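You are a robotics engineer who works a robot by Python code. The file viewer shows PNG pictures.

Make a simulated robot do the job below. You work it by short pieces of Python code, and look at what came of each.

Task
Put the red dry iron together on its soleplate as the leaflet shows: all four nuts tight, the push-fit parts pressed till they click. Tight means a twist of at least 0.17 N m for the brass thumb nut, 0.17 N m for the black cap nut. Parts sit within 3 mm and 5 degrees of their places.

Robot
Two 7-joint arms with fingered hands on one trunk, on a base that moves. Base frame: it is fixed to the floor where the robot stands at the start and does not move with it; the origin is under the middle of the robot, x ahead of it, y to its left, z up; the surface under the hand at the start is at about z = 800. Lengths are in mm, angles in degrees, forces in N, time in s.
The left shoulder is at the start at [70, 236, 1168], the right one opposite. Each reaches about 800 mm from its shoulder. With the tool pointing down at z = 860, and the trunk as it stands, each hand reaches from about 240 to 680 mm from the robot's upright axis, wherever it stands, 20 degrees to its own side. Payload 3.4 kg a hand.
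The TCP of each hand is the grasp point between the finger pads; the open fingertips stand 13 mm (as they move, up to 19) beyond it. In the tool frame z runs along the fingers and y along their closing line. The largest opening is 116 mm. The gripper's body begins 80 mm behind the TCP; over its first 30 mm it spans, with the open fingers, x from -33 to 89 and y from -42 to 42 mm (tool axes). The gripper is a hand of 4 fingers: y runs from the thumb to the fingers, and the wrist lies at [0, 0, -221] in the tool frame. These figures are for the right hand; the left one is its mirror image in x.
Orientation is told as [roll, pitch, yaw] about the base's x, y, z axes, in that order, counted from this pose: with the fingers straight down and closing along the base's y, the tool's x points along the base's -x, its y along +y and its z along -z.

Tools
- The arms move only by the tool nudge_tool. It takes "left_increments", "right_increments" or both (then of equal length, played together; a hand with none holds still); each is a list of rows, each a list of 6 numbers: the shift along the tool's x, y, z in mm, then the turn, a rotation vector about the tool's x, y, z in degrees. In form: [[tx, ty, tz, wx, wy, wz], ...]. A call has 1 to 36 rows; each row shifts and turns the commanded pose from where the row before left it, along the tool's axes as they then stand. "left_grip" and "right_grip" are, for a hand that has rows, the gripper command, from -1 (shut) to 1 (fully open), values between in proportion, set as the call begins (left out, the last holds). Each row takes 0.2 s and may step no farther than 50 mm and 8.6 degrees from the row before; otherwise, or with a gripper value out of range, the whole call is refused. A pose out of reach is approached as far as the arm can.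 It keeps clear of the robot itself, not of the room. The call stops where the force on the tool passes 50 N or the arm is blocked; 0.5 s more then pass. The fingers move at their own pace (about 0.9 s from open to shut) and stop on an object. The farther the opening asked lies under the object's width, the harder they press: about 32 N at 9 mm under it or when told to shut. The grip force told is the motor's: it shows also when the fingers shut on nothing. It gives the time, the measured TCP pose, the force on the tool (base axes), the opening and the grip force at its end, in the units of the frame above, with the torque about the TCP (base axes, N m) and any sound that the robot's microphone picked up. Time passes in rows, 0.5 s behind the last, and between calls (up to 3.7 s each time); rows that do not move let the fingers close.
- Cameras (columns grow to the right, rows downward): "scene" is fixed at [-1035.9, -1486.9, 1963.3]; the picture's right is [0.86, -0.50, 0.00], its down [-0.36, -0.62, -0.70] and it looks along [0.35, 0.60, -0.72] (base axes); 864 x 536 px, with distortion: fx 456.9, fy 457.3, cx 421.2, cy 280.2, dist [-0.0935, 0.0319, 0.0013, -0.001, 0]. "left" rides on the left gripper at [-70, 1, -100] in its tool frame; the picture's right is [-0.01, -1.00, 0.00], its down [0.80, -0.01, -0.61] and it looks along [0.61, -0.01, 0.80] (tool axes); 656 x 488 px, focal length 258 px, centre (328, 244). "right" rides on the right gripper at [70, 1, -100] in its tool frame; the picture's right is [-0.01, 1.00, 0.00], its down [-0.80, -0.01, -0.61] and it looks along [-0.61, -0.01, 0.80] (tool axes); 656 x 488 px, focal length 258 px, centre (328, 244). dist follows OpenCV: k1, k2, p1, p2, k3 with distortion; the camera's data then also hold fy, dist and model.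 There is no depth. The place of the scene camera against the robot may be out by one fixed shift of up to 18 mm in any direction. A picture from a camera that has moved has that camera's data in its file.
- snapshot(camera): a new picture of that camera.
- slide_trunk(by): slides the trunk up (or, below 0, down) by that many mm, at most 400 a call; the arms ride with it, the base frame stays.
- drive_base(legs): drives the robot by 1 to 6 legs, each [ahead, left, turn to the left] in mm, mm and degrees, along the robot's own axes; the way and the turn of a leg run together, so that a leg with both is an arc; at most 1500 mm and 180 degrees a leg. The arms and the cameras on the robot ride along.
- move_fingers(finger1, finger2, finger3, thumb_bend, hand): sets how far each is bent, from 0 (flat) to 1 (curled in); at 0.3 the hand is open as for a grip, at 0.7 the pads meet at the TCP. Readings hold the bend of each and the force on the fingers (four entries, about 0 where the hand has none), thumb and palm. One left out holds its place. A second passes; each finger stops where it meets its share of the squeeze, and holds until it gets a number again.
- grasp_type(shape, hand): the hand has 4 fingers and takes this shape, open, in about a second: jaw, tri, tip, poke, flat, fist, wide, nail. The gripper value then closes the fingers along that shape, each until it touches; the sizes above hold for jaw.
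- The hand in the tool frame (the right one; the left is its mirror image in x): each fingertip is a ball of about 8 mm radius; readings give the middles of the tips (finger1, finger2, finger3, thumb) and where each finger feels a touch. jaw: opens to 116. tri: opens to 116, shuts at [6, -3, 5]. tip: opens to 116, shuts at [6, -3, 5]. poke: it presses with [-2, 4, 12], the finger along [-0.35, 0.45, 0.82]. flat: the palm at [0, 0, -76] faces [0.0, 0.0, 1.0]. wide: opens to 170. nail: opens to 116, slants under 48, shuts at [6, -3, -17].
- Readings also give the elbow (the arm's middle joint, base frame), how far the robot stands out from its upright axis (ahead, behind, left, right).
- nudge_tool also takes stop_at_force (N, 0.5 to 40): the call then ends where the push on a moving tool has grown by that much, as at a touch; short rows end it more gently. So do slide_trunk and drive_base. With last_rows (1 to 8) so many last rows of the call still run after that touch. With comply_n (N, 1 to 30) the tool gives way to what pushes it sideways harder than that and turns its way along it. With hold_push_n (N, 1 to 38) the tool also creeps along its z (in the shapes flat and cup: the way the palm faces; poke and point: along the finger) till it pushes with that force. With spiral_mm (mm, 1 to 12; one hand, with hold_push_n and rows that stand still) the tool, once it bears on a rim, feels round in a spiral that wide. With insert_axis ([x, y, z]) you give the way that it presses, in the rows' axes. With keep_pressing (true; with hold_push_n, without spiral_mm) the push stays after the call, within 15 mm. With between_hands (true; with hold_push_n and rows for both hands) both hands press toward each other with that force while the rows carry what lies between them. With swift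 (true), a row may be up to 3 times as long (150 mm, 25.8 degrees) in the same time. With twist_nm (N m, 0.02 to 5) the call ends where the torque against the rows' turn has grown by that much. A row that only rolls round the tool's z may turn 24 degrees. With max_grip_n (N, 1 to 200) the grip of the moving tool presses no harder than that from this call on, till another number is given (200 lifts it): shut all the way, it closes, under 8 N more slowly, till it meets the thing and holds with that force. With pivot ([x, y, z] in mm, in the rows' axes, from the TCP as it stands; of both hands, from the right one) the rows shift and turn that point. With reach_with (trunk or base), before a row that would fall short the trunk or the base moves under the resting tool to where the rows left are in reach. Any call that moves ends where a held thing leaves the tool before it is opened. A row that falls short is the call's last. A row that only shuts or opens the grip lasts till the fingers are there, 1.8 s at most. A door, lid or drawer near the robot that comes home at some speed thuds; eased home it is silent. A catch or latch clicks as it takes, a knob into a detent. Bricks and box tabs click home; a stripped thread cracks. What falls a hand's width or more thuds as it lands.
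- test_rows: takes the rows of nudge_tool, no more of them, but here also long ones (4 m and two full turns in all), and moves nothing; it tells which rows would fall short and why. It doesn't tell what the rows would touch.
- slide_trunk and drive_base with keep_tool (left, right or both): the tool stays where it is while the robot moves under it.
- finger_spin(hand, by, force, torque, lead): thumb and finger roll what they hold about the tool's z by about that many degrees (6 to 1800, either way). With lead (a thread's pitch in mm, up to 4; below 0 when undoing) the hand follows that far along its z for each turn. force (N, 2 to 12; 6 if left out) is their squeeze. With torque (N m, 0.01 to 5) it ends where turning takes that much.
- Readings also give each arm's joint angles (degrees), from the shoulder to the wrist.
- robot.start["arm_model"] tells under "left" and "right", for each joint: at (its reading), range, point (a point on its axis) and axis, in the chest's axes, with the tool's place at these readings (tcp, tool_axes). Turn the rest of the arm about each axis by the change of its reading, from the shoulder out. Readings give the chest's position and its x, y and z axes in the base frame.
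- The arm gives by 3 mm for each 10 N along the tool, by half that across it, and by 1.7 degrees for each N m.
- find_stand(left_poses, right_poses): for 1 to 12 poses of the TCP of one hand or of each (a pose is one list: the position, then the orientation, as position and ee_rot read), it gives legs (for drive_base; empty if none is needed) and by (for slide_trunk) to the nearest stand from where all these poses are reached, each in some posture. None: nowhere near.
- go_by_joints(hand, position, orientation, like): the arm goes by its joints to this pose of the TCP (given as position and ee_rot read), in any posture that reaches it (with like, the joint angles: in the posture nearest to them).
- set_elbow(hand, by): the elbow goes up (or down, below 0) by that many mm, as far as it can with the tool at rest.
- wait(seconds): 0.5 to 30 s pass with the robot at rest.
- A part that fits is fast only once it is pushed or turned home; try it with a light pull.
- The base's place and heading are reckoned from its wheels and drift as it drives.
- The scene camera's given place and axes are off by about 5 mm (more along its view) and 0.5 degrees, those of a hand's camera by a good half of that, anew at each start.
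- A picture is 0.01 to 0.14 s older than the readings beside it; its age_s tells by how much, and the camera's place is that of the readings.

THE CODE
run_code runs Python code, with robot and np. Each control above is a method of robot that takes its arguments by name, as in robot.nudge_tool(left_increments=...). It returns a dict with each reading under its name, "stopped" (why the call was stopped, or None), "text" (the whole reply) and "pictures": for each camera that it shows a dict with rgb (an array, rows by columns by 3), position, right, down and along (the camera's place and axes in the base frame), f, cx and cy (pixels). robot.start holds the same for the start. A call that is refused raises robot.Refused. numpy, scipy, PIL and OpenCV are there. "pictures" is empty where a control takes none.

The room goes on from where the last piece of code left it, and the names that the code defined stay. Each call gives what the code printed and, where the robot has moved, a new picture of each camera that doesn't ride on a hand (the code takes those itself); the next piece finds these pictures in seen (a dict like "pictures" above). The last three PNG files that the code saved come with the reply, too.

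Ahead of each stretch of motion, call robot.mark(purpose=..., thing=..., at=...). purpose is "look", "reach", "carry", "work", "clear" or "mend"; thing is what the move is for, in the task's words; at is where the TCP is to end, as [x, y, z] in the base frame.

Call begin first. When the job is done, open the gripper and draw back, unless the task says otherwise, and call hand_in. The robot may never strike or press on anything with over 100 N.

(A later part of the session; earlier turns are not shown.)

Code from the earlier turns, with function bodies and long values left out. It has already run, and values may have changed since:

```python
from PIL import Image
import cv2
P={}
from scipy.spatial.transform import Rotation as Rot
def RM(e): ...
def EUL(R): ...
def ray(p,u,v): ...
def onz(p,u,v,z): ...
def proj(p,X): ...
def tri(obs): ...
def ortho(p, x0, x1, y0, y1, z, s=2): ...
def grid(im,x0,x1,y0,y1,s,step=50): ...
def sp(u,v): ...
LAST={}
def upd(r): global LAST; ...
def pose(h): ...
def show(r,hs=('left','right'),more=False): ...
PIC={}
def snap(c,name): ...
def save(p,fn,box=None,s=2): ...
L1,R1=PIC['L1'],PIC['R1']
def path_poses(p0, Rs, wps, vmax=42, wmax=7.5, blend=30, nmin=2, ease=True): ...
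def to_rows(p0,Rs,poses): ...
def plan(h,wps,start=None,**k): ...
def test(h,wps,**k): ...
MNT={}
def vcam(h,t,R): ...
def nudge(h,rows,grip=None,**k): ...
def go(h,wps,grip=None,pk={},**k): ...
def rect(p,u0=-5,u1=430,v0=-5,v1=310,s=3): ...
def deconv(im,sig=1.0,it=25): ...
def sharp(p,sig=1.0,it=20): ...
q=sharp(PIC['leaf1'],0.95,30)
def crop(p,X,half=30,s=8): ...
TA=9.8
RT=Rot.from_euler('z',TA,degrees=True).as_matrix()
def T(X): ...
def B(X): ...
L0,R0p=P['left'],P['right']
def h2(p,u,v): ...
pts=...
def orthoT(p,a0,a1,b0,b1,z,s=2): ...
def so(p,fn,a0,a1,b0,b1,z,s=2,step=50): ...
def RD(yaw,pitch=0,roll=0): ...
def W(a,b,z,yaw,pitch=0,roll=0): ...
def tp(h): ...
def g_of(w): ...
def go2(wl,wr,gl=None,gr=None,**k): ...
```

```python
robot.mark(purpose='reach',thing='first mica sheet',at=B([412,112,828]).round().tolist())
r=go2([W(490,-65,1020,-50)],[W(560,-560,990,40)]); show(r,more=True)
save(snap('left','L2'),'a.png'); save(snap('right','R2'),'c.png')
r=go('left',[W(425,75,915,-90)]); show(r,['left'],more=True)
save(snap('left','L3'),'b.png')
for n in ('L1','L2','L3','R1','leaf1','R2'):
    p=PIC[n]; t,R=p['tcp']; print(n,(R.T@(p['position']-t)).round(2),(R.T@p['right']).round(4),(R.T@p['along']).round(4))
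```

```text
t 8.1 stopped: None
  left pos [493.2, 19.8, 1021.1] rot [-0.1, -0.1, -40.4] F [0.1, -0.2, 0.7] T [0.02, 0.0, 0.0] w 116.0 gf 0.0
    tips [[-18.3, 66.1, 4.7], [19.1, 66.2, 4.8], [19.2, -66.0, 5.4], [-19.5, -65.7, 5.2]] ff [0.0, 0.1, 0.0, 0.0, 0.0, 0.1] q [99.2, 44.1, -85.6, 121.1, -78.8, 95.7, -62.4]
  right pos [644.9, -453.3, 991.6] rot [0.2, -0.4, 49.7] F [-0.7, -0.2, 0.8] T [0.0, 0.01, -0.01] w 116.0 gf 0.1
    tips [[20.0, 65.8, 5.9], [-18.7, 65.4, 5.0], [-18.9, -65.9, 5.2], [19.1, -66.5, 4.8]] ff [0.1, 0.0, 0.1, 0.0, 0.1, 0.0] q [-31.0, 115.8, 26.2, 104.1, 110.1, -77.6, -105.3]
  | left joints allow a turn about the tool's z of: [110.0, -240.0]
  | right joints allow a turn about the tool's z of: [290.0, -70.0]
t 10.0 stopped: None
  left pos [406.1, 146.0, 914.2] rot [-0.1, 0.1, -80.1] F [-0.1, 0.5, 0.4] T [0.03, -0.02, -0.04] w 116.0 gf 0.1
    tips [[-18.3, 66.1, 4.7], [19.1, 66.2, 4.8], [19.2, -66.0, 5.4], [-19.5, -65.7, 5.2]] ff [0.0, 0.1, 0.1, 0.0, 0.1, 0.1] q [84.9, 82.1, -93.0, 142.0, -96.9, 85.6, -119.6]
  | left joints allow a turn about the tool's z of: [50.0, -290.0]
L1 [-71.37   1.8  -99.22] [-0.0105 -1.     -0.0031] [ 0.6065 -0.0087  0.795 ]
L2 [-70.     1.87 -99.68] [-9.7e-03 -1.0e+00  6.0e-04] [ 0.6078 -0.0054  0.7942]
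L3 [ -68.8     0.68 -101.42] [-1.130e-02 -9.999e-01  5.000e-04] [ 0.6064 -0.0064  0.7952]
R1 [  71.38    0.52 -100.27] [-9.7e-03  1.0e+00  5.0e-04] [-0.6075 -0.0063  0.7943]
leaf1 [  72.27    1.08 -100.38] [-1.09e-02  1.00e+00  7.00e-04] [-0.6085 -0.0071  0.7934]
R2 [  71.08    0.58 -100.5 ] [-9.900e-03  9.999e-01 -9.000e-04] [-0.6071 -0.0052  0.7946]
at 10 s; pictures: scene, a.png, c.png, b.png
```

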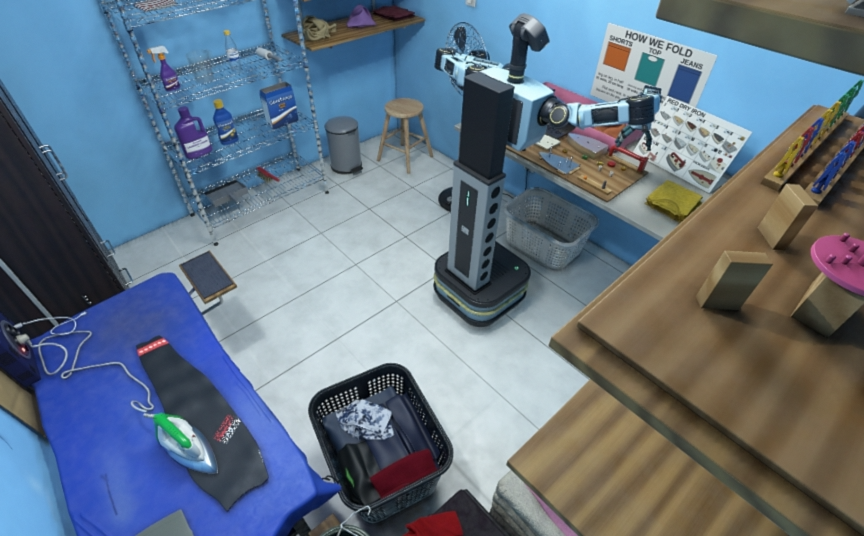

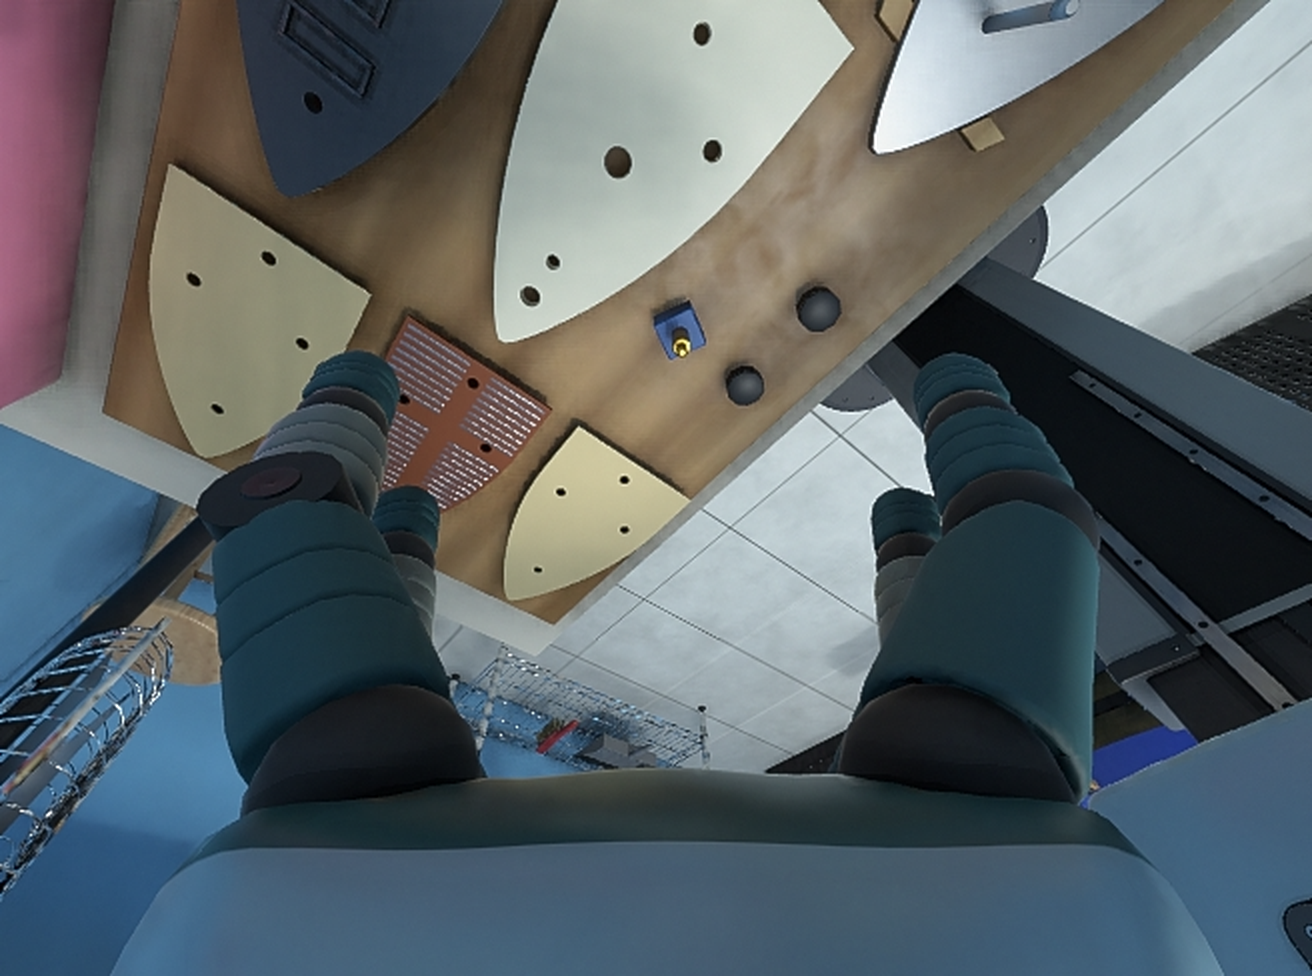

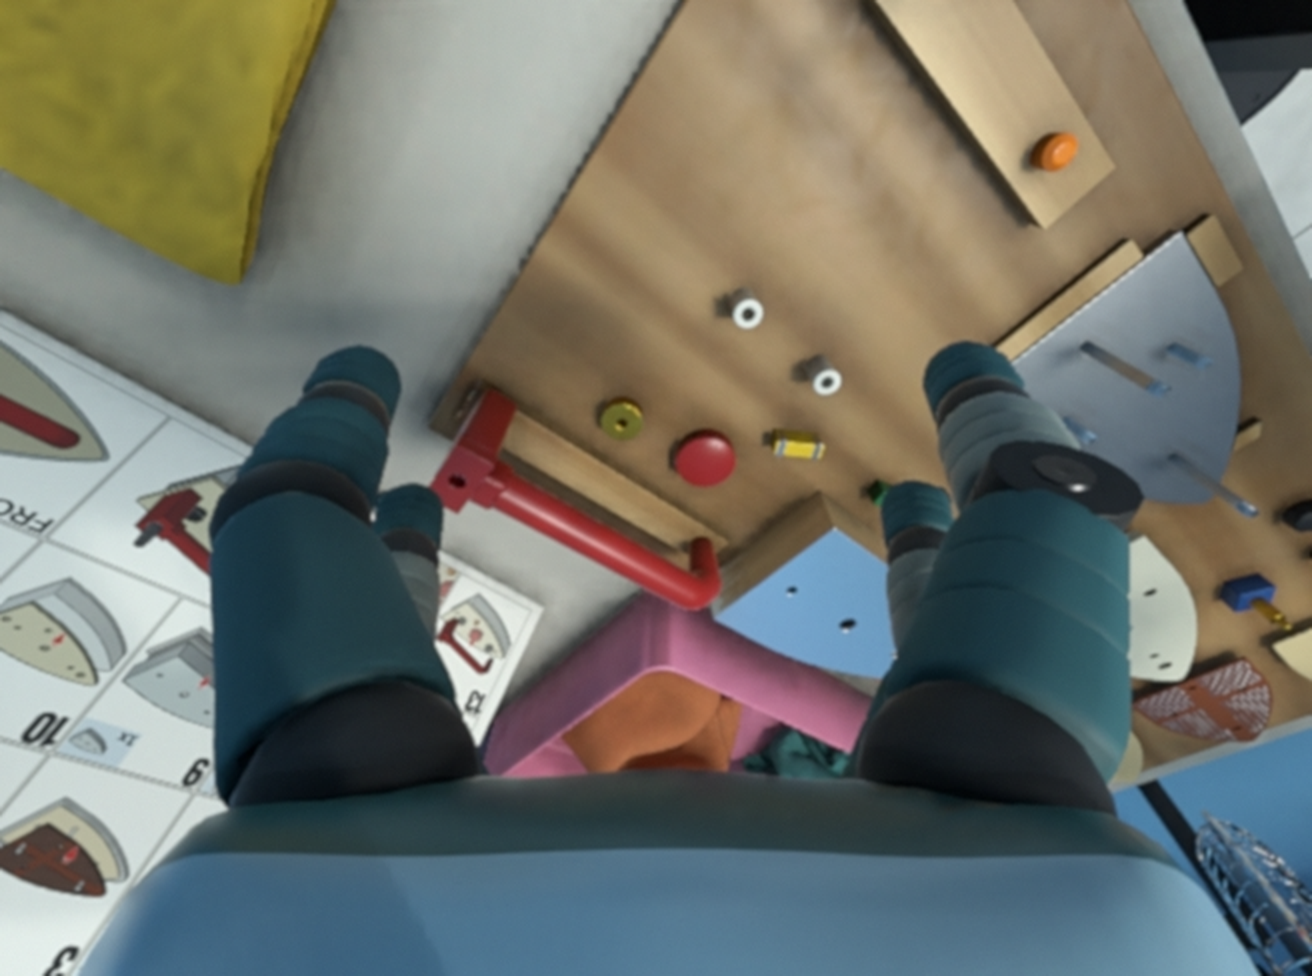

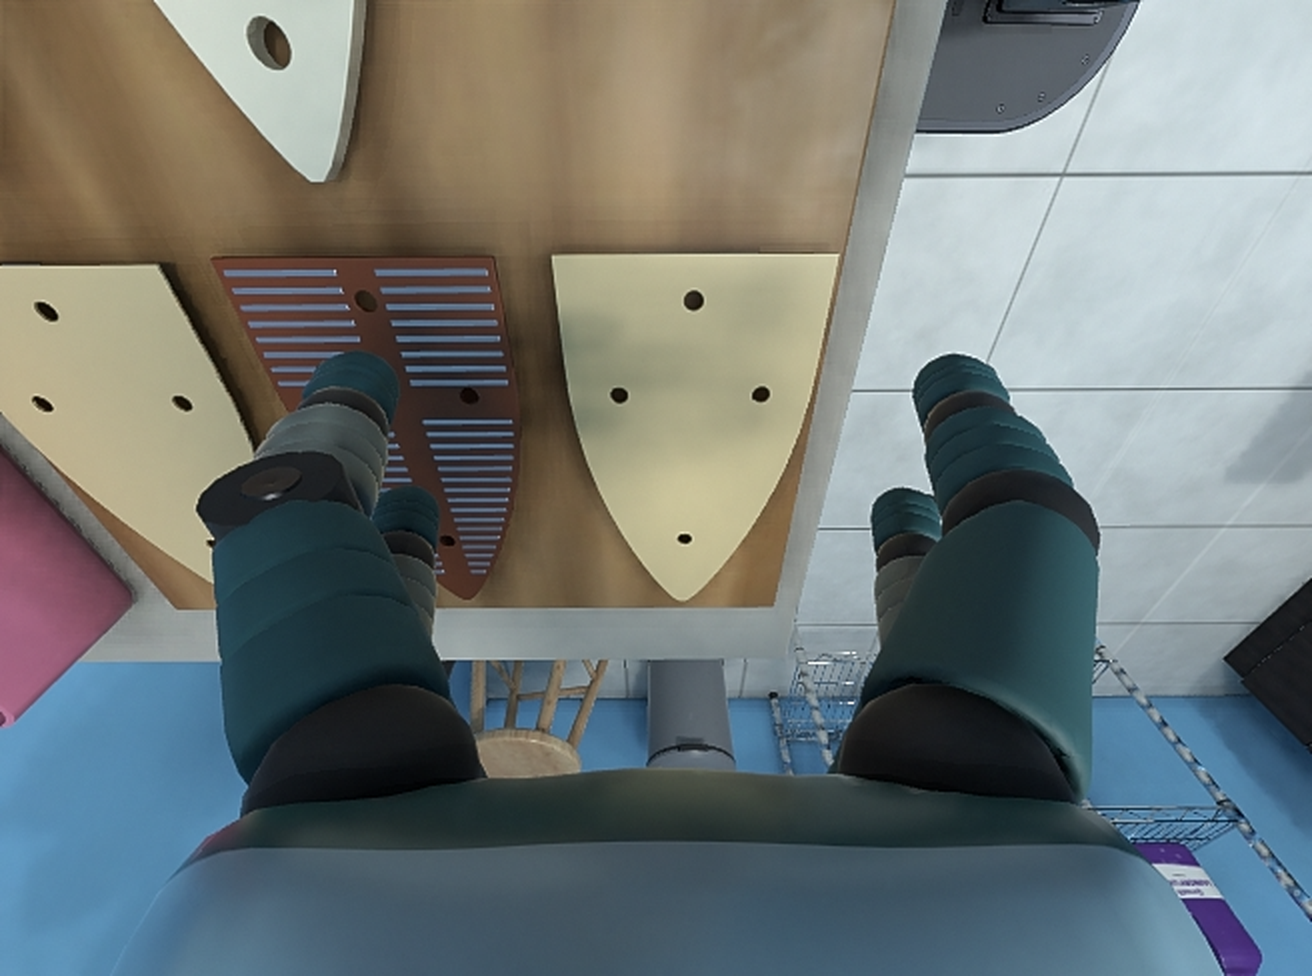

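```python
from scipy.optimize import least_squares
from scipy.ndimage import map_coordinates, gaussian_filter1d
PIC['L0']=L0; PIC['R0']=R0p
L0['tcp']=(np.array(robot.start['left_position']),RM(robot.start['left_ee_rot']))
R0p['tcp']=(np.array(robot.start['right_position']),RM(robot.start['right_ee_rot']))
def samp(p,X):
    uv=proj(p,X); im=p['rgb'].astype(np.float32)
    return np.stack([map_coordinates(im[...,c],[uv[...,1],uv[...,0]],order=1,mode='nearest') for c in range(3)],-1)
def circ(p,C,r,span=0.5,sign=0,ang=None,n=48,fixr=False,R=np.eye(3),it=3):
    # fit a circle (in the plane through C with normal R[:,2]) to the strongest colour edge near radius r
    C=np.array(C,float)
    th=np.radians(np.linspace(0,360,n,endpoint=False) if ang is None else np.asarray(ang))
    D=np.outer(np.cos(th),R[:,0])+np.outer(np.sin(th),R[:,1])
    for k in range(it):
        rr=np.linspace(r*(1-span),r*(1+span),61)
        v=samp(p,C+D[:,None,:]*rr[None,:,None])
        g=gaussian_filter1d(v,3,axis=1,order=1,mode='nearest')
        s=np.linalg.norm(g,axis=-1) if sign==0 else sign*g.sum(-1)
        s=np.maximum(s,0); m=s.max(1,keepdims=True)
        i0=s.argmax(1); w=np.maximum(s-0.6*m,0)*(abs(np.arange(61)[None]-i0[:,None])<12)+1e-9
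        re=(w*rr).sum(1)/w.sum(1)
        xy=np.c_[re*np.cos(th),re*np.sin(th)]
        f=least_squares(lambda x:np.hypot(xy[:,0]-x[0],xy[:,1]-x[1])-(r if fixr else x[2]),[0,0,r],loss='soft_l1',f_scale=0.1)
        C=C+R[:,0]*f.x[0]+R[:,1]*f.x[1]
        if not fixr: r=f.x[2]
    return C,r,float(np.median(abs(f.fun)))
HO={ # name:(z, radius, sign, {pic:(u,v) in the 2x picture})
'm1r':(827,3.5,1,dict(L0=(486,276),L2=(624,480),L3=(693,300))),
'm1f':(827,3.5,1,dict(L0=(424,245),L1=(323,357),L2=(560,492),L3=(619,395))),
'm1n':(827,3.5,1,dict(L0=(455,321),L2=(624,529),L3=(761,394))),
'm1t':(827,3.5,1,dict(L0=(346,303),L1=(248,388),L2=(538,569),L3=(684,538))),
'm2r':(827,3.5,1,dict(L1=(245,29),L2=(268,258),L3=(46,311))),
'm2f':(827,3.5,1,dict(L2=(194,279),L3=(42,403))),
'm2n':(827,3.5,1,dict(L1=(208,90),L2=(302,343),L3=(182,403))),
'm2t':(827,3.5,1,dict(L1=(53,31),L2=(217,409))),
'elr':(828,3.7,1,dict(L0=(418,85),L1=(327,243),L2=(473,383),L3=(366,300))),
'eln':(828,3.7,1,dict(L0=(385,151),L1=(293,283),L2=(485,448),L3=(469,395))),
'elf':(828,3.7,1,dict(L0=(338,39),L1=(258,199))),
'elt':(828,3.7,1,dict(L0=(251,125),L1=(170,244),L3=(448,541))),
'tp1':(830,5,1,dict(L0=(522,60),L1=(419,243),L2=(531,296),L3=(268,43))),
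'tp2':(830,3.5,1,dict(L0=(558,51),L1=(451,243),L2=(553,262))),
'tp3':(830,6.5,1,dict(L0=(651,29),L1=(529,242),L2=(618,162),R0=(1207,466))),
'tp4':(830,4,1,dict(L0=(710,83),L1=(576,287),L2=(712,151),R0=(1174,434),R2=(1150,592))),
'tp5':(830,3.5,1,dict(L1=(610,241),L2=(701,33))),
'ppt':(830,3.7,1,dict(L1=(383,26),L2=(313,102))),
'br1':(824,3,1,dict(L1=(744,223),R1=(1199,309))),
'br2':(824,3,1,dict(L1=(1198,62),R1=(702,450),R2=(621,423))),
'sp1':(831,3.5,1,dict(L1=(1026,230),R0=(678,550),R1=(836,311),R2=(826,382))),
'sp2':(831,3.5,1,dict(L1=(1110,230),R0=(601,561),R1=(726,314),R2=(748,313))),
'cvm':(851,6.5,1,dict(L1=(862,15),R2=(848,625))),
'cvr':(851,3.5,1,dict(L1=(970,13),R2=(792,591))),
}
OBS=[]
for k,(z,r,sg,d) in HO.items():
    s=k
    for n,(u,v) in d.items():
        p=PIC[n]; C,rr,e=circ(p,onz(p,u/2-.25,v/2-.25,z),r,0.6,sg)
        uv=proj(p,C); OBS.append((k,n,uv,0.2 if n[0]=='L' else 0.35))
        s+=' | %s r%.2f e%.2f d(%.1f %.1f)'%(n,rr,e,uv[0]-u/2+.25,uv[1]-v/2+.25)
    print(s)
```

```text
m1r | L0 r3.21 e0.10 d(-0.2 -0.1) | L2 r3.34 e0.10 d(0.0 -0.2) | L3 r3.55 e0.07 d(0.2 0.1)
m1f | L0 r3.21 e0.12 d(-0.3 0.3) | L1 r2.96 e0.18 d(0.3 -0.3) | L2 r3.45 e0.10 d(0.2 -0.2) | L3 r3.46 e0.10 d(-0.0 -0.0)
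m1n | L0 r3.25 e0.13 d(0.1 0.1) | L2 r3.42 e0.21 d(-0.0 0.1) | L3 r3.49 e0.12 d(-0.2 0.0)
m1t | L0 r3.23 e0.12 d(-0.1 0.2) | L1 r3.18 e0.12 d(-0.3 0.2) | L2 r3.10 e0.29 d(-0.2 0.2) | L3 r3.41 e0.09 d(0.2 0.2)
m2r | L1 r3.49 e0.13 d(-0.1 0.0) | L2 r3.42 e0.12 d(0.2 0.0) | L3 r3.51 e0.08 d(-0.1 0.1)
m2f | L2 r3.29 e0.09 d(-0.4 0.2) | L3 r3.48 e0.13 d(0.0 0.5)
m2n | L1 r3.45 e0.14 d(-0.1 0.0) | L2 r3.31 e0.10 d(-0.1 0.1) | L3 r3.45 e0.10 d(-0.0 -0.0)
m2t | L1 r3.40 e0.17 d(-0.4 0.4) | L2 r3.38 e0.24 d(0.1 -0.1)
elr | L0 r3.76 e0.11 d(-0.3 -0.1) | L1 r3.47 e0.15 d(-0.0 -0.2) | L2 r3.45 e0.13 d(-0.2 -0.1) | L3 r3.80 e0.11 d(-0.2 0.5)
eln | L0 r3.83 e0.15 d(-0.3 -0.2) | L1 r3.51 e0.25 d(0.1 0.2) | L2 r3.50 e0.18 d(0.1 -0.2) | L3 r3.98 e0.24 d(-0.4 -0.3)
elf | L0 r3.72 e0.09 d(-0.1 0.3) | L1 r3.66 e0.17 d(0.1 0.2)
elt | L0 r3.61 e0.21 d(-0.5 -0.4) | L1 r3.59 e0.18 d(-0.1 0.3) | L3 r3.62 e0.13 d(-0.6 -0.2)
tp1 | L0 r5.25 e0.12 d(-0.0 -0.1) | L1 r5.23 e0.12 d(-0.0 0.3) | L2 r5.40 e0.12 d(-0.7 0.0) | L3 r5.50 e0.04 d(0.4 0.3)
tp2 | L0 r3.67 e0.11 d(-0.2 0.1) | L1 r3.58 e0.15 d(-0.3 0.3) | L2 r3.64 e0.08 d(-0.3 0.1)
tp3 | L0 r6.35 e0.12 d(0.1 0.0) | L1 r6.33 e0.14 d(-0.1 0.2) | L2 r6.47 e0.09 d(-0.3 0.1) | R0 r5.78 e0.13 d(-0.2 0.3)
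tp4 | L0 r4.20 e0.10 d(0.1 0.3) | L1 r4.16 e0.14 d(0.2 -0.0) | L2 r4.39 e0.11 d(0.1 -0.1) | R0 r3.51 e0.30 d(-0.2 -0.1) | R2 r3.46 e0.31 d(0.1 0.2)
tp5 | L1 r3.67 e0.15 d(0.1 0.5) | L2 r3.65 e0.10 d(0.4 0.2)
ppt | L1 r3.78 e0.10 d(-0.3 -0.1) | L2 r3.83 e0.07 d(-0.2 0.2)
br1 | L1 r3.52 e0.15 d(0.1 -0.1) | R1 r2.02 e0.30 d(0.1 -1.4)
br2 | L1 r3.18 e0.10 d(-0.2 0.1) | R1 r1.86 e0.41 d(-0.2 -0.3) | R2 r2.24 e0.20 d(0.4 -0.2)
sp1 | L1 r3.24 e0.14 d(1.1 0.4) | R0 r2.21 e0.29 d(0.1 0.1) | R1 r2.86 e0.12 d(0.2 -0.1) | R2 r2.79 e0.12 d(0.3 0.1)
sp2 | L1 r3.24 e0.24 d(0.7 0.0) | R0 r2.19 e0.34 d(-0.2 0.1) | R1 r2.87 e0.07 d(0.1 0.1) | R2 r2.95 e0.10 d(-0.1 0.4)
cvm | L1 r6.37 e0.08 d(-0.3 0.3) | R2 r4.96 e0.31 d(-0.3 -0.8)
cvr | L1 r3.67 e0.11 d(-0.6 0.6) | R2 r2.54 e0.34 d(-0.1 -0.7)
at 10 s; pictures: none, as the robot has not moved
```

```python
def hand_of(n): return 'left' if n[0]=='L' else 'right'
def camR(p):
    M=np.c_[p['right'],p['down'],p['along']]; u,s,vt=np.linalg.svd(M); return u@vt
def corr(p,m,d=None,b=None):
    Rc=camR(p); t=p['position']+Rc@m[:3]; Rc=Rc@Rot.from_rotvec(m[3:6],degrees=True).as_matrix()
    if d is not None:
        t=t+d[:3]; Rc=Rot.from_rotvec(d[3:],degrees=True).as_matrix()@Rc
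    if b is not None:
        Q=Rot.from_rotvec(b[3:],degrees=True).as_matrix(); t=Q@t+b[:3]; Rc=Q@Rc
    q=dict(p); q.update(position=t,right=Rc[:,0],down=Rc[:,1],along=Rc[:,2],cx=327.5,cy=243.5,f=258.5*(1+(m[6] if len(m)>6 else 0)))
    return q
def BA(OBS,sp=0.4,sr=0.08,verbose=True,extra=None):
    names=sorted({o[0] for o in OBS if sum(q[0]==o[0] for q in OBS)>1}); pics=sorted({o[1] for o in OBS})
    obs=[o for o in OBS if o[0] in names]
    X0=[tri([(PIC[o[1]],*o[2]) for o in obs if o[0]==k])[0] for k in names]
    x0=np.r_[np.zeros(20+6*len(pics)),np.ravel(X0)]
    byp={n:[o for o in obs if o[1]==n] for n in pics}
    def unpack(x):
        M={'left':x[:7],'right':x[7:14]}; b=x[14:20]; D=x[20:20+6*len(pics)].reshape(-1,6); X=x[20+6*len(pics):].reshape(-1,3)
        C={n:corr(PIC[n],M[hand_of(n)],D[i],b if n in('L0','R0') else None) for i,n in enumerate(pics)}
        return M,b,D,dict(zip(names,X)),C
    def f(x):
        M,b,D,X,C=unpack(x); r=[]
        for n in pics:
            if byp[n]:
                e=proj(C[n],np.array([X[o[0]] for o in byp[n]]))-np.array([o[2] for o in byp[n]])
                e=(e/np.array([o[3] for o in byp[n]])[:,None]).ravel()
                r.append(np.sign(e)*np.sqrt(2*4*(np.sqrt(1+e*e/4)-1)))
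        for h in M: r.append(M[h]/[2,2,2,.3,.3,.3,0.0005])
        r.append(b/[4,4,1,.1,.1,.4]); r.append((D/[sp,sp,sp,sr,sr,sr]).ravel())
        if extra: r.append(extra(M,X))
        return np.concatenate(r)
    s=least_squares(f,x0,x_scale='jac'); M,b,D,X,C=unpack(s.x)
    cov=np.linalg.inv(s.jac.T@s.jac); sd=np.sqrt(np.diag(cov))
    if verbose:
        print('cost',s.cost,len(s.fun)-len(x0))
        print('left',M['left'].round(3),sd[:7].round(2));print('right',M['right'].round(3),sd[7:14].round(2)); print('base',b.round(2))
        for i,n in enumerate(pics): print(n,D[i].round(2))
    return M,X,C
np.set_printoptions(suppress=True,linewidth=170)
MM,XX,CC=BA(OBS)
for k in XX: print(k,T(XX[k]).round(1))
def draw_tips(p,h,tips,im,s):
    t,R=p['tcp']
    for c in tips:
        X=t+R@np.array(c); d=X-p['position']; n=np.linalg.norm(d); d/=n
        e1=np.cross(d,[0,0,1.]);e1/=np.linalg.norm(e1);e2=np.cross(d,e1)
        th=np.linspace(0,2*np.pi,60); uv=proj(p,X+8*(np.outer(np.cos(th),e1)+np.outer(np.sin(th),e2)))
        cv2.polylines(im,[((uv+.5)*s).astype(np.int32)],True,(255,0,0),1)
def up(p,s): return cv2.resize(p['rgb'],None,fx=s,fy=s,interpolation=cv2.INTER_CUBIC)
im=up(PIC['L2'],4); draw_tips(CC['L2'],'left',LAST['left_fingertips'],im,4); Image.fromarray(im[640:1200,560:2080]).save('a.png')
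im=up(PIC['R2'],4); draw_tips(CC['R2'],'right',LAST['right_fingertips'],im,4); Image.fromarray(im[640:1200,560:2080]).save('b.png')
save(PIC['L3'],'c.png',(60,0,440,220),4)
```

```text
cost 15.574515746760632 76
left [ 0.481  0.273 -1.669  0.088 -0.254  0.101 -0.   ] [0.85 1.14 1.29 0.13 0.12 0.11 0.  ]
right [-1.162  0.625  2.394  0.163  0.028  0.134  0.   ] [1.31 1.41 1.37 0.2  0.16 0.15 0.  ]
base [-0.94  0.11  0.16  0.01  0.01  0.31]
L0 [-0.01 -0.03  0.02 -0.04  0.02  0.04]
L1 [ 0.13  0.08  0.48  0.1   0.   -0.03]
L2 [-0.43 -0.01 -0.06 -0.01  0.06 -0.02]
L3 [ 0.28 -0.18 -0.37 -0.05 -0.   -0.01]
R0 [-0.    0.03  0.01  0.05  0.01 -0.02]
R1 [-0.18 -0.06 -0.11 -0.02  0.04 -0.02]
R2 [ 0.21  0.17  0.04  0.01 -0.04  0.04]
br1 [ 546.  -243.6  825.2]
br2 [ 638.7 -516.9  823.7]
cvm [ 656.3 -293.9  850.6]
cvr [ 657.3 -353.9  850.5]
elf [558.7 103.5 827.1]
eln [500.9 102.3 827.4]
elr [530.4  65.3 826.8]
elt [528.5 182.8 827.8]
m1f [440.1 103.1 825. ]
m1n [382.1 102.  825.3]
m1r [411.7  64.5 825.2]
m1t [409.9 181.7 826.1]
m2f [677.8 108.6 826.6]
m2n [620.2 107.8 826.3]
m2r [649.6  70.4 826.3]
m2t [647.5 187.5 827. ]
ppt [651.3 -16.1 833.1]
sp1 [ 543.8 -448.2  832.5]
sp2 [ 544.7 -508.2  832.2]
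tp1 [531.3  -5.1 831.8]
tp2 [531.5 -27.9 831.2]
tp3 [532.6 -85.8 830.3]
tp4 [ 501.1 -118.3  830.2]
tp5 [ 533.6 -145.8  831.1]
at 10 s; pictures: a.png, b.png, c.png
```

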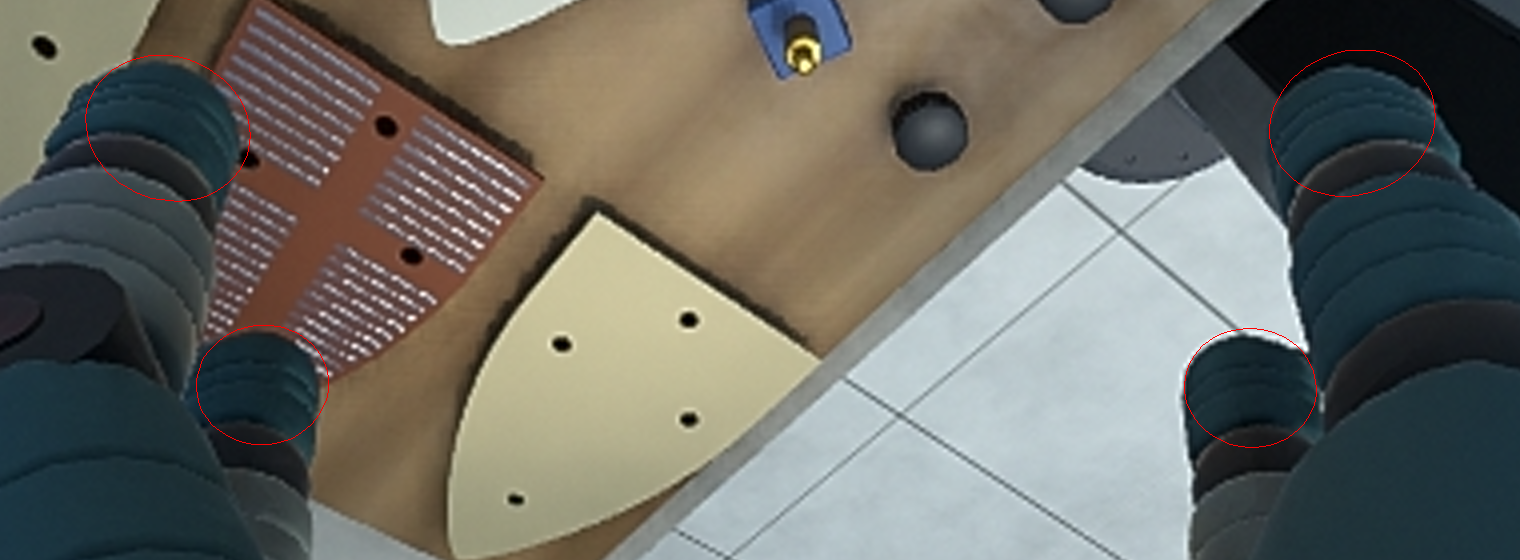

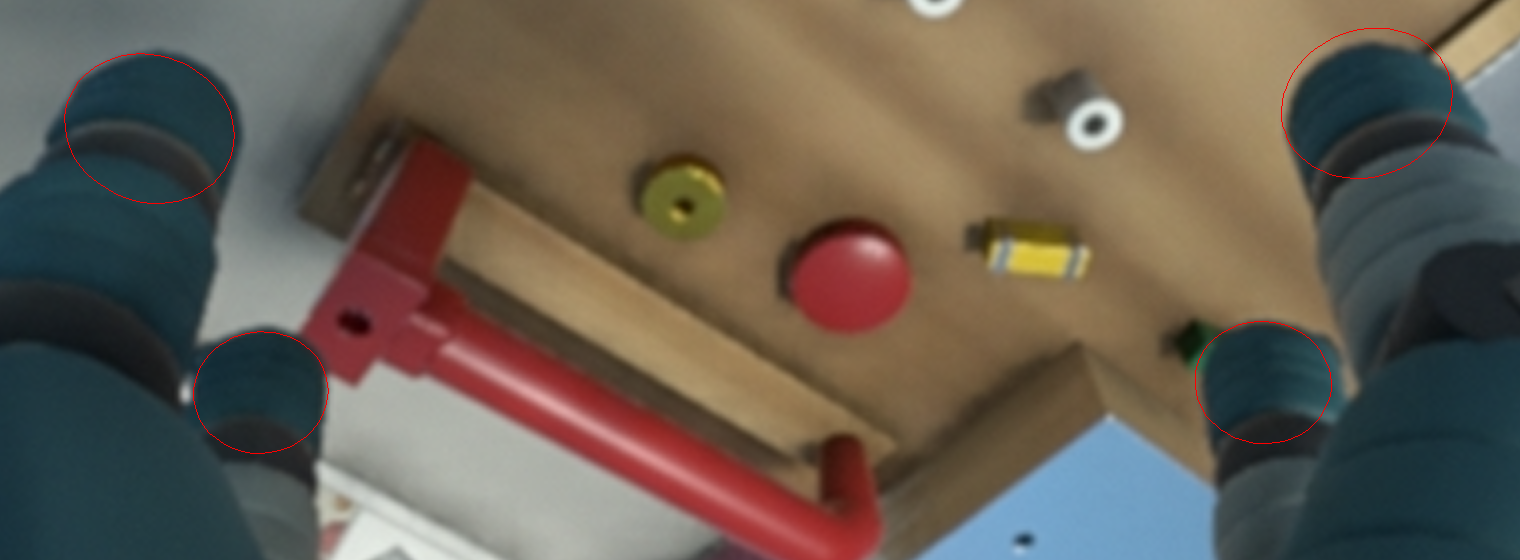

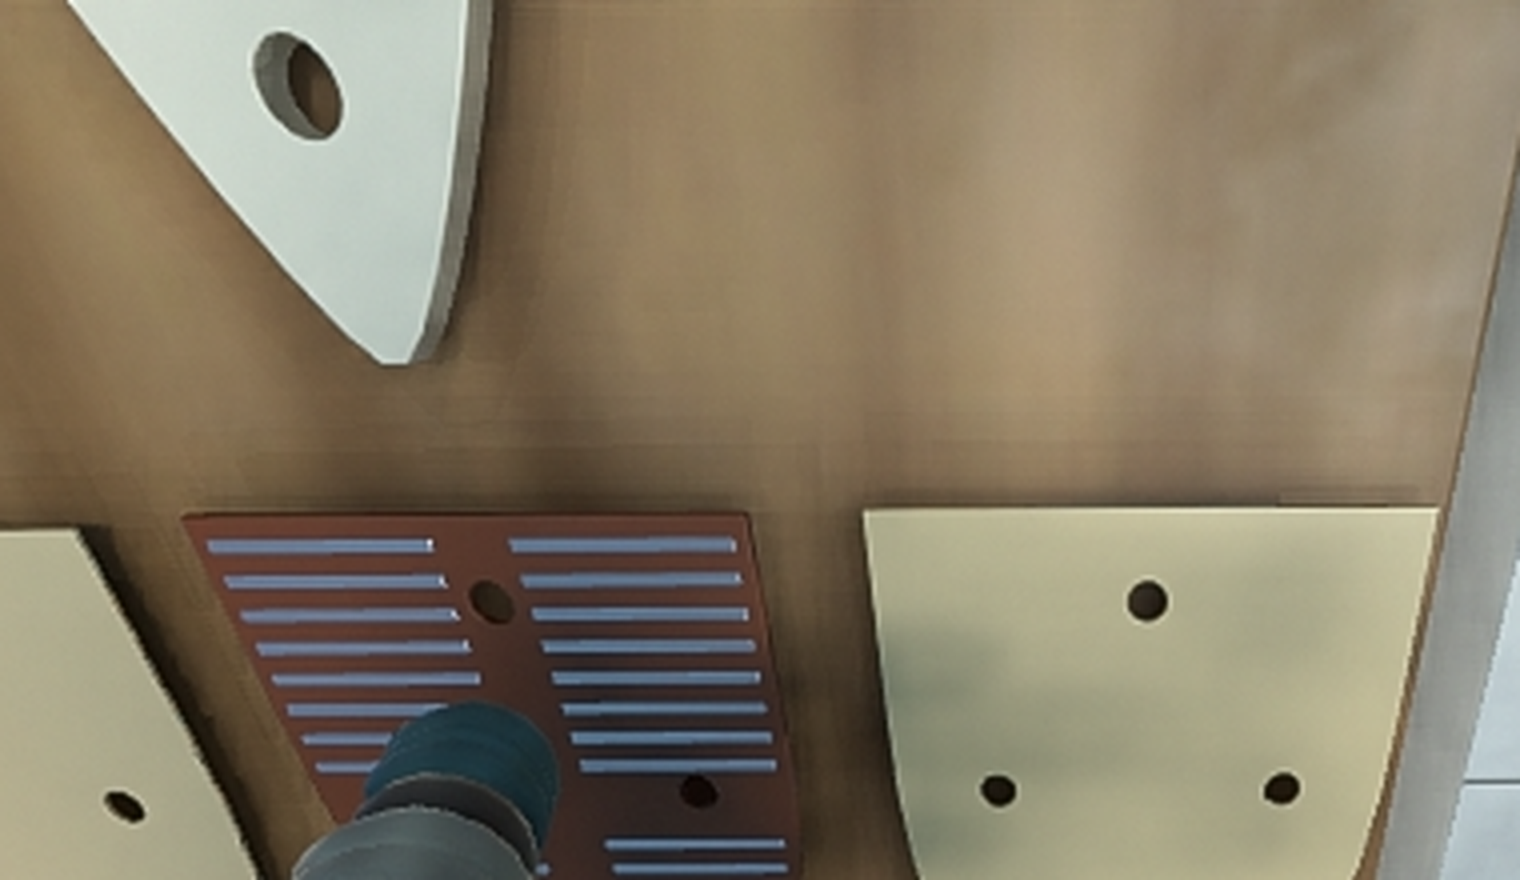

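```python
so(CC['L3'],'a.png',350,560,30,240,825.6,5,10)
def montage(ims,fn,cols=None):
    cols=cols or len(ims); h=max(i.shape[0] for i in ims); w=max(i.shape[1] for i in ims)
    rows=int(np.ceil(len(ims)/cols)); M=np.zeros((rows*h,cols*w,3),np.uint8)
    for k,i in enumerate(ims): M[k//cols*h:k//cols*h+i.shape[0],k%cols*w:k%cols*w+i.shape[1]]=i
    Image.fromarray(M).save(fn)
def zoom(p,X,half=20,s=8,marks=(),lines=(),label=''):
    u,v=proj(p,X); u=int(round(u));v=int(round(v))
    im=cv2.getRectSubPix(p['rgb'],(2*half+1,2*half+1),(u,v))
    im=cv2.resize(im,None,fx=s,fy=s,interpolation=cv2.INTER_CUBIC)
    f=lambda Y:((proj(p,Y)-[u-half,v-half]+.5)*s-.5)
    for m in marks: cv2.drawMarker(im,tuple(int(round(c)) for c in f(m)),(255,0,0),cv2.MARKER_CROSS,7,1)
    for l in lines: cv2.polylines(im,[(f(np.array(l))*16).round().astype(np.int32)],False,(255,0,0),1,cv2.LINE_AA,4)
    cv2.putText(im,label+' %d,%d'%(u-half,v-half),(3,14),0,0.45,(255,255,0),1)
    return im
def ring(C,r,n=40):
    th=np.linspace(0,2*np.pi,n); return np.array(C)+r*np.c_[np.cos(th),np.sin(th),0*th]
# soleplate guess: rear stud and heading
def studs(a,b,yaw):
    Q=Rot.from_euler('z',yaw,degrees=True).as_matrix()[:2,:2]
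    return {k:np.array([a,b])+Q@np.array(v) for k,v in dict(r=(0,0),f=(29,38),n=(-29,38),t=(0,117)).items()}
st=studs(441.2,-348.5,1.0)
ims=[]
for k,zt in (('r',874),('t',874),('f',842),('n',842)):
    for n in ('L0','L1','R0','R1','R2'):
        a=B([*st[k],820.5]);b=B([*st[k],zt])
        ims.append(zoom(CC[n],(a+b)/2,22 if n[0]=='L' else 30,6.6 if n[0]=='L' else 4.9,lines=[ring(a,3),ring(b,3)],label=k+n))
montage(ims,'b.png',5)
```

```text
at 10 s; pictures: a.png, b.png
```

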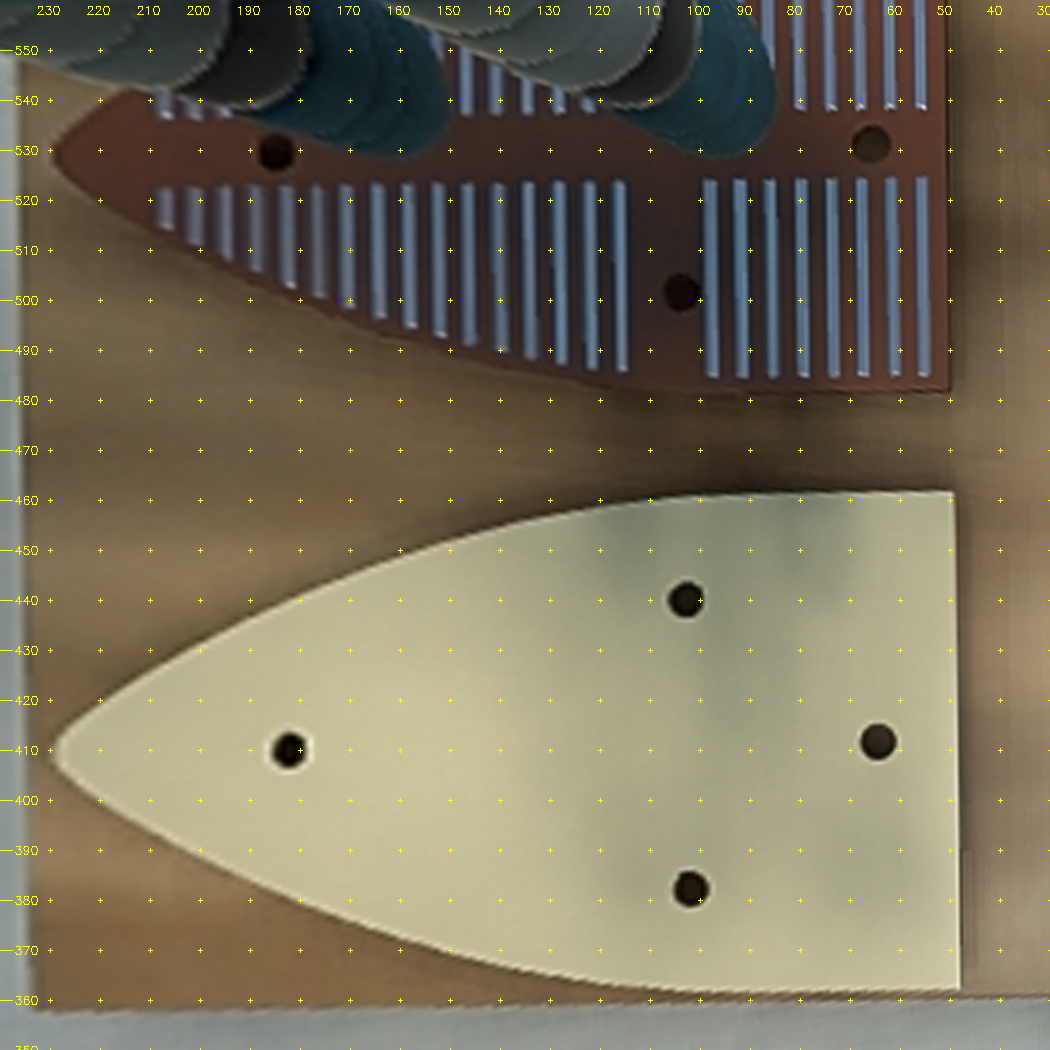

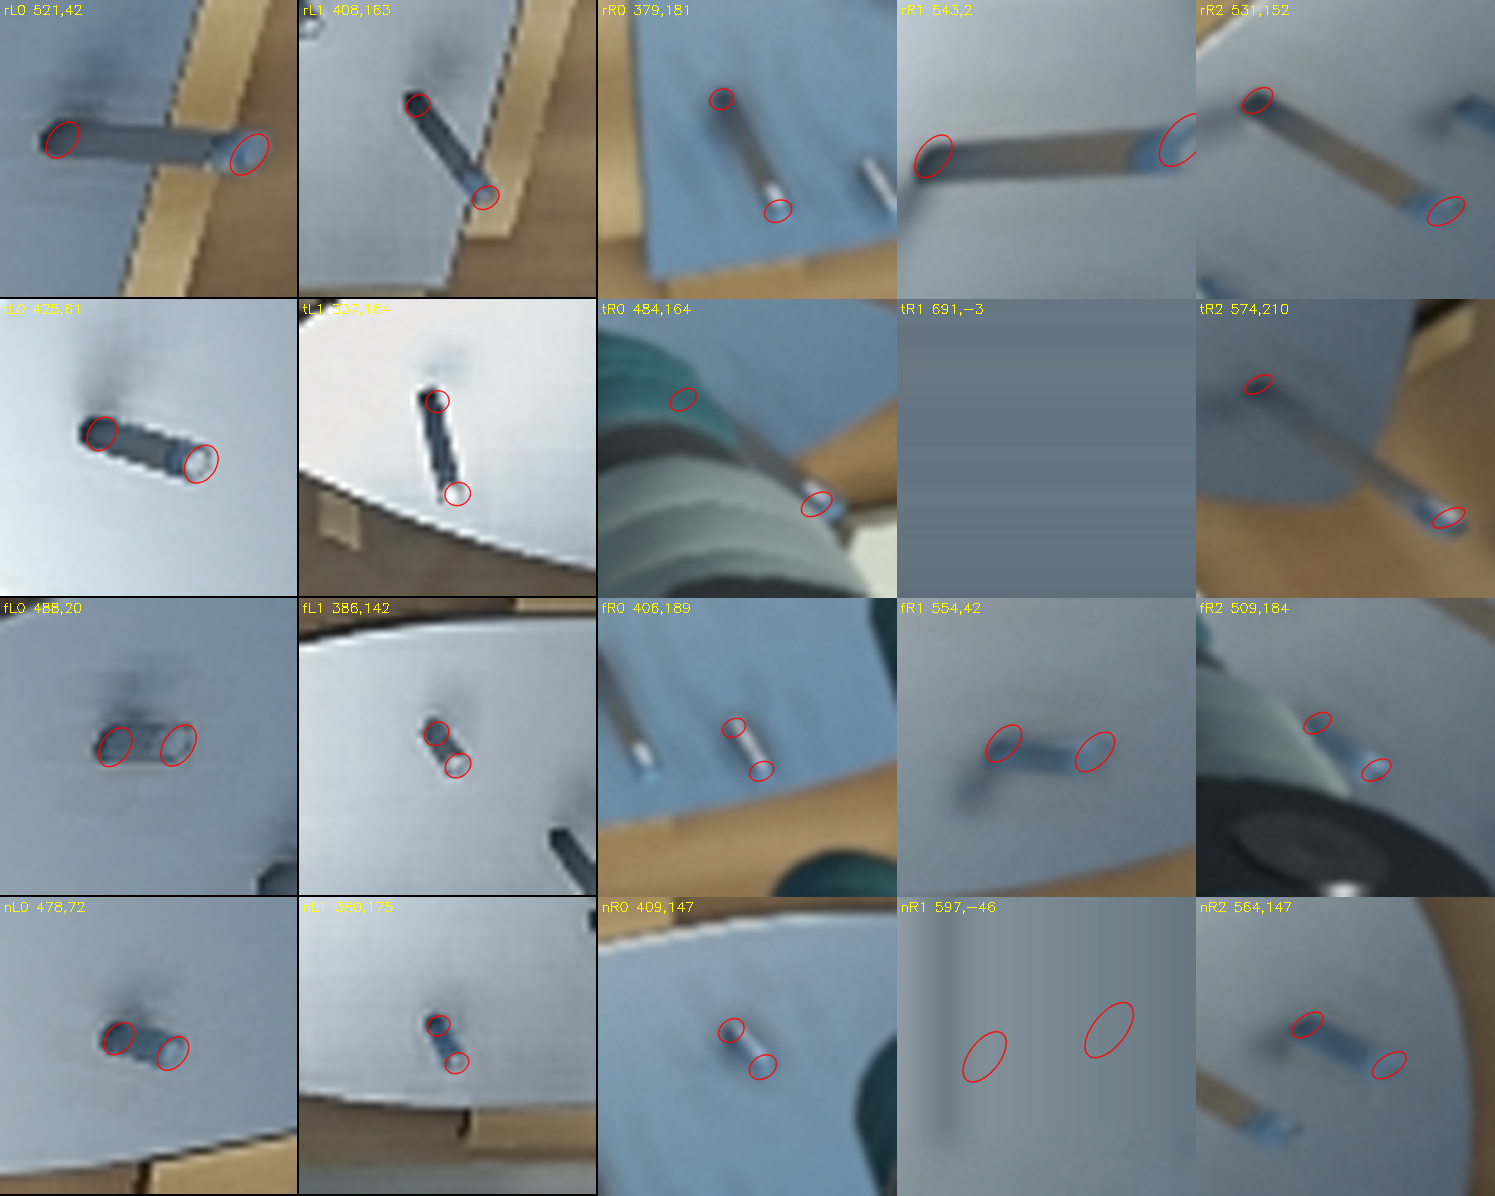

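```python
def cal(p,h): return corr(p,MM[h])
MOBS={'left':[],'right':[]}
def addm(p,h):
    t,R=p['tcp']; MOBS[h].append(np.r_[R.T@(p['position']-t),Rot.from_matrix(R.T@camR(p)@camR(MNT[h]).T).as_rotvec(degrees=True)])
for n in ('L0','L1','L2','L3'): addm(PIC[n],'left')
for n in ('R0','R1','leaf1','R2'): addm(PIC[n],'right')
def toolpose(p,h):
    m=np.mean(MOBS[h],0); Rm=Rot.from_rotvec(m[3:],degrees=True).as_matrix()@camR(MNT[h])
    R=camR(p)@Rm.T; return p['position']-R@m[:3],R
NP=[10]
def look(h):
    NP[0]+=1; n=h[0].upper()+str(NP[0]); p=snap(h,n); addm(p,h); q=cal(p,h); q['tool']=toolpose(p,h); q['name']=n
    q['tips']=np.array(LAST[h+'_fingertips']); CC[n]=q
    print(n,'tool(T)',T(q['tool'][0]).round(2),EUL(RT.T@q['tool'][1]).round(2),'read',T(p['tcp'][0]).round(1))
    return q
for n in ('L2','L3'): t,R=toolpose(PIC[n],'left'); print(n,T(t).round(2),EUL(RT.T@R).round(2))
r=go('left',[W(411.2,102,856,-89.1)],grip=g_of(104)); show(r,['left'],True)
q=look('left'); save(q,'a.png')
t,R=q['tool']; print(T(t+q['tips']@R.T).round(1))
```

```text
L2 [ 489.76  -63.72 1020.62] [  0.01   0.   -50.21]
L3 [424.48  76.08 915.35] [  0.02   0.11 -89.81]
t 12.0 stopped: None
  left pos [388.0, 169.3, 856.6] rot [-0.1, 0.1, -79.4] F [-0.2, -0.4, 0.8] T [0.04, -0.01, -0.02] w 104.1 gf 0.1
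    tips [[-19.4, 59.6, 4.2], [19.3, 60.3, 4.3], [18.7, -60.0, 5.1], [-18.5, -59.9, 5.8]] ff [0.1, 0.1, 0.1, 0.0, 0.0, 0.0] q [76.5, 87.4, -98.8, 140.8, -108.0, 76.8, -123.6]
  | left joints allow a turn about the tool's z of: [40.0, -290.0]
L11 tool(T) [410.57 102.26 855.47] [ -0.08   0.13 -89.17] read [411.2 100.8 856.6]
[[470.4  83.7 851.1]
 [470.6 122.4 851.1]
 [350.3 120.1 850.5]
 [350.9  82.9 849.7]]
at 12 s; pictures: scene, a.png
```

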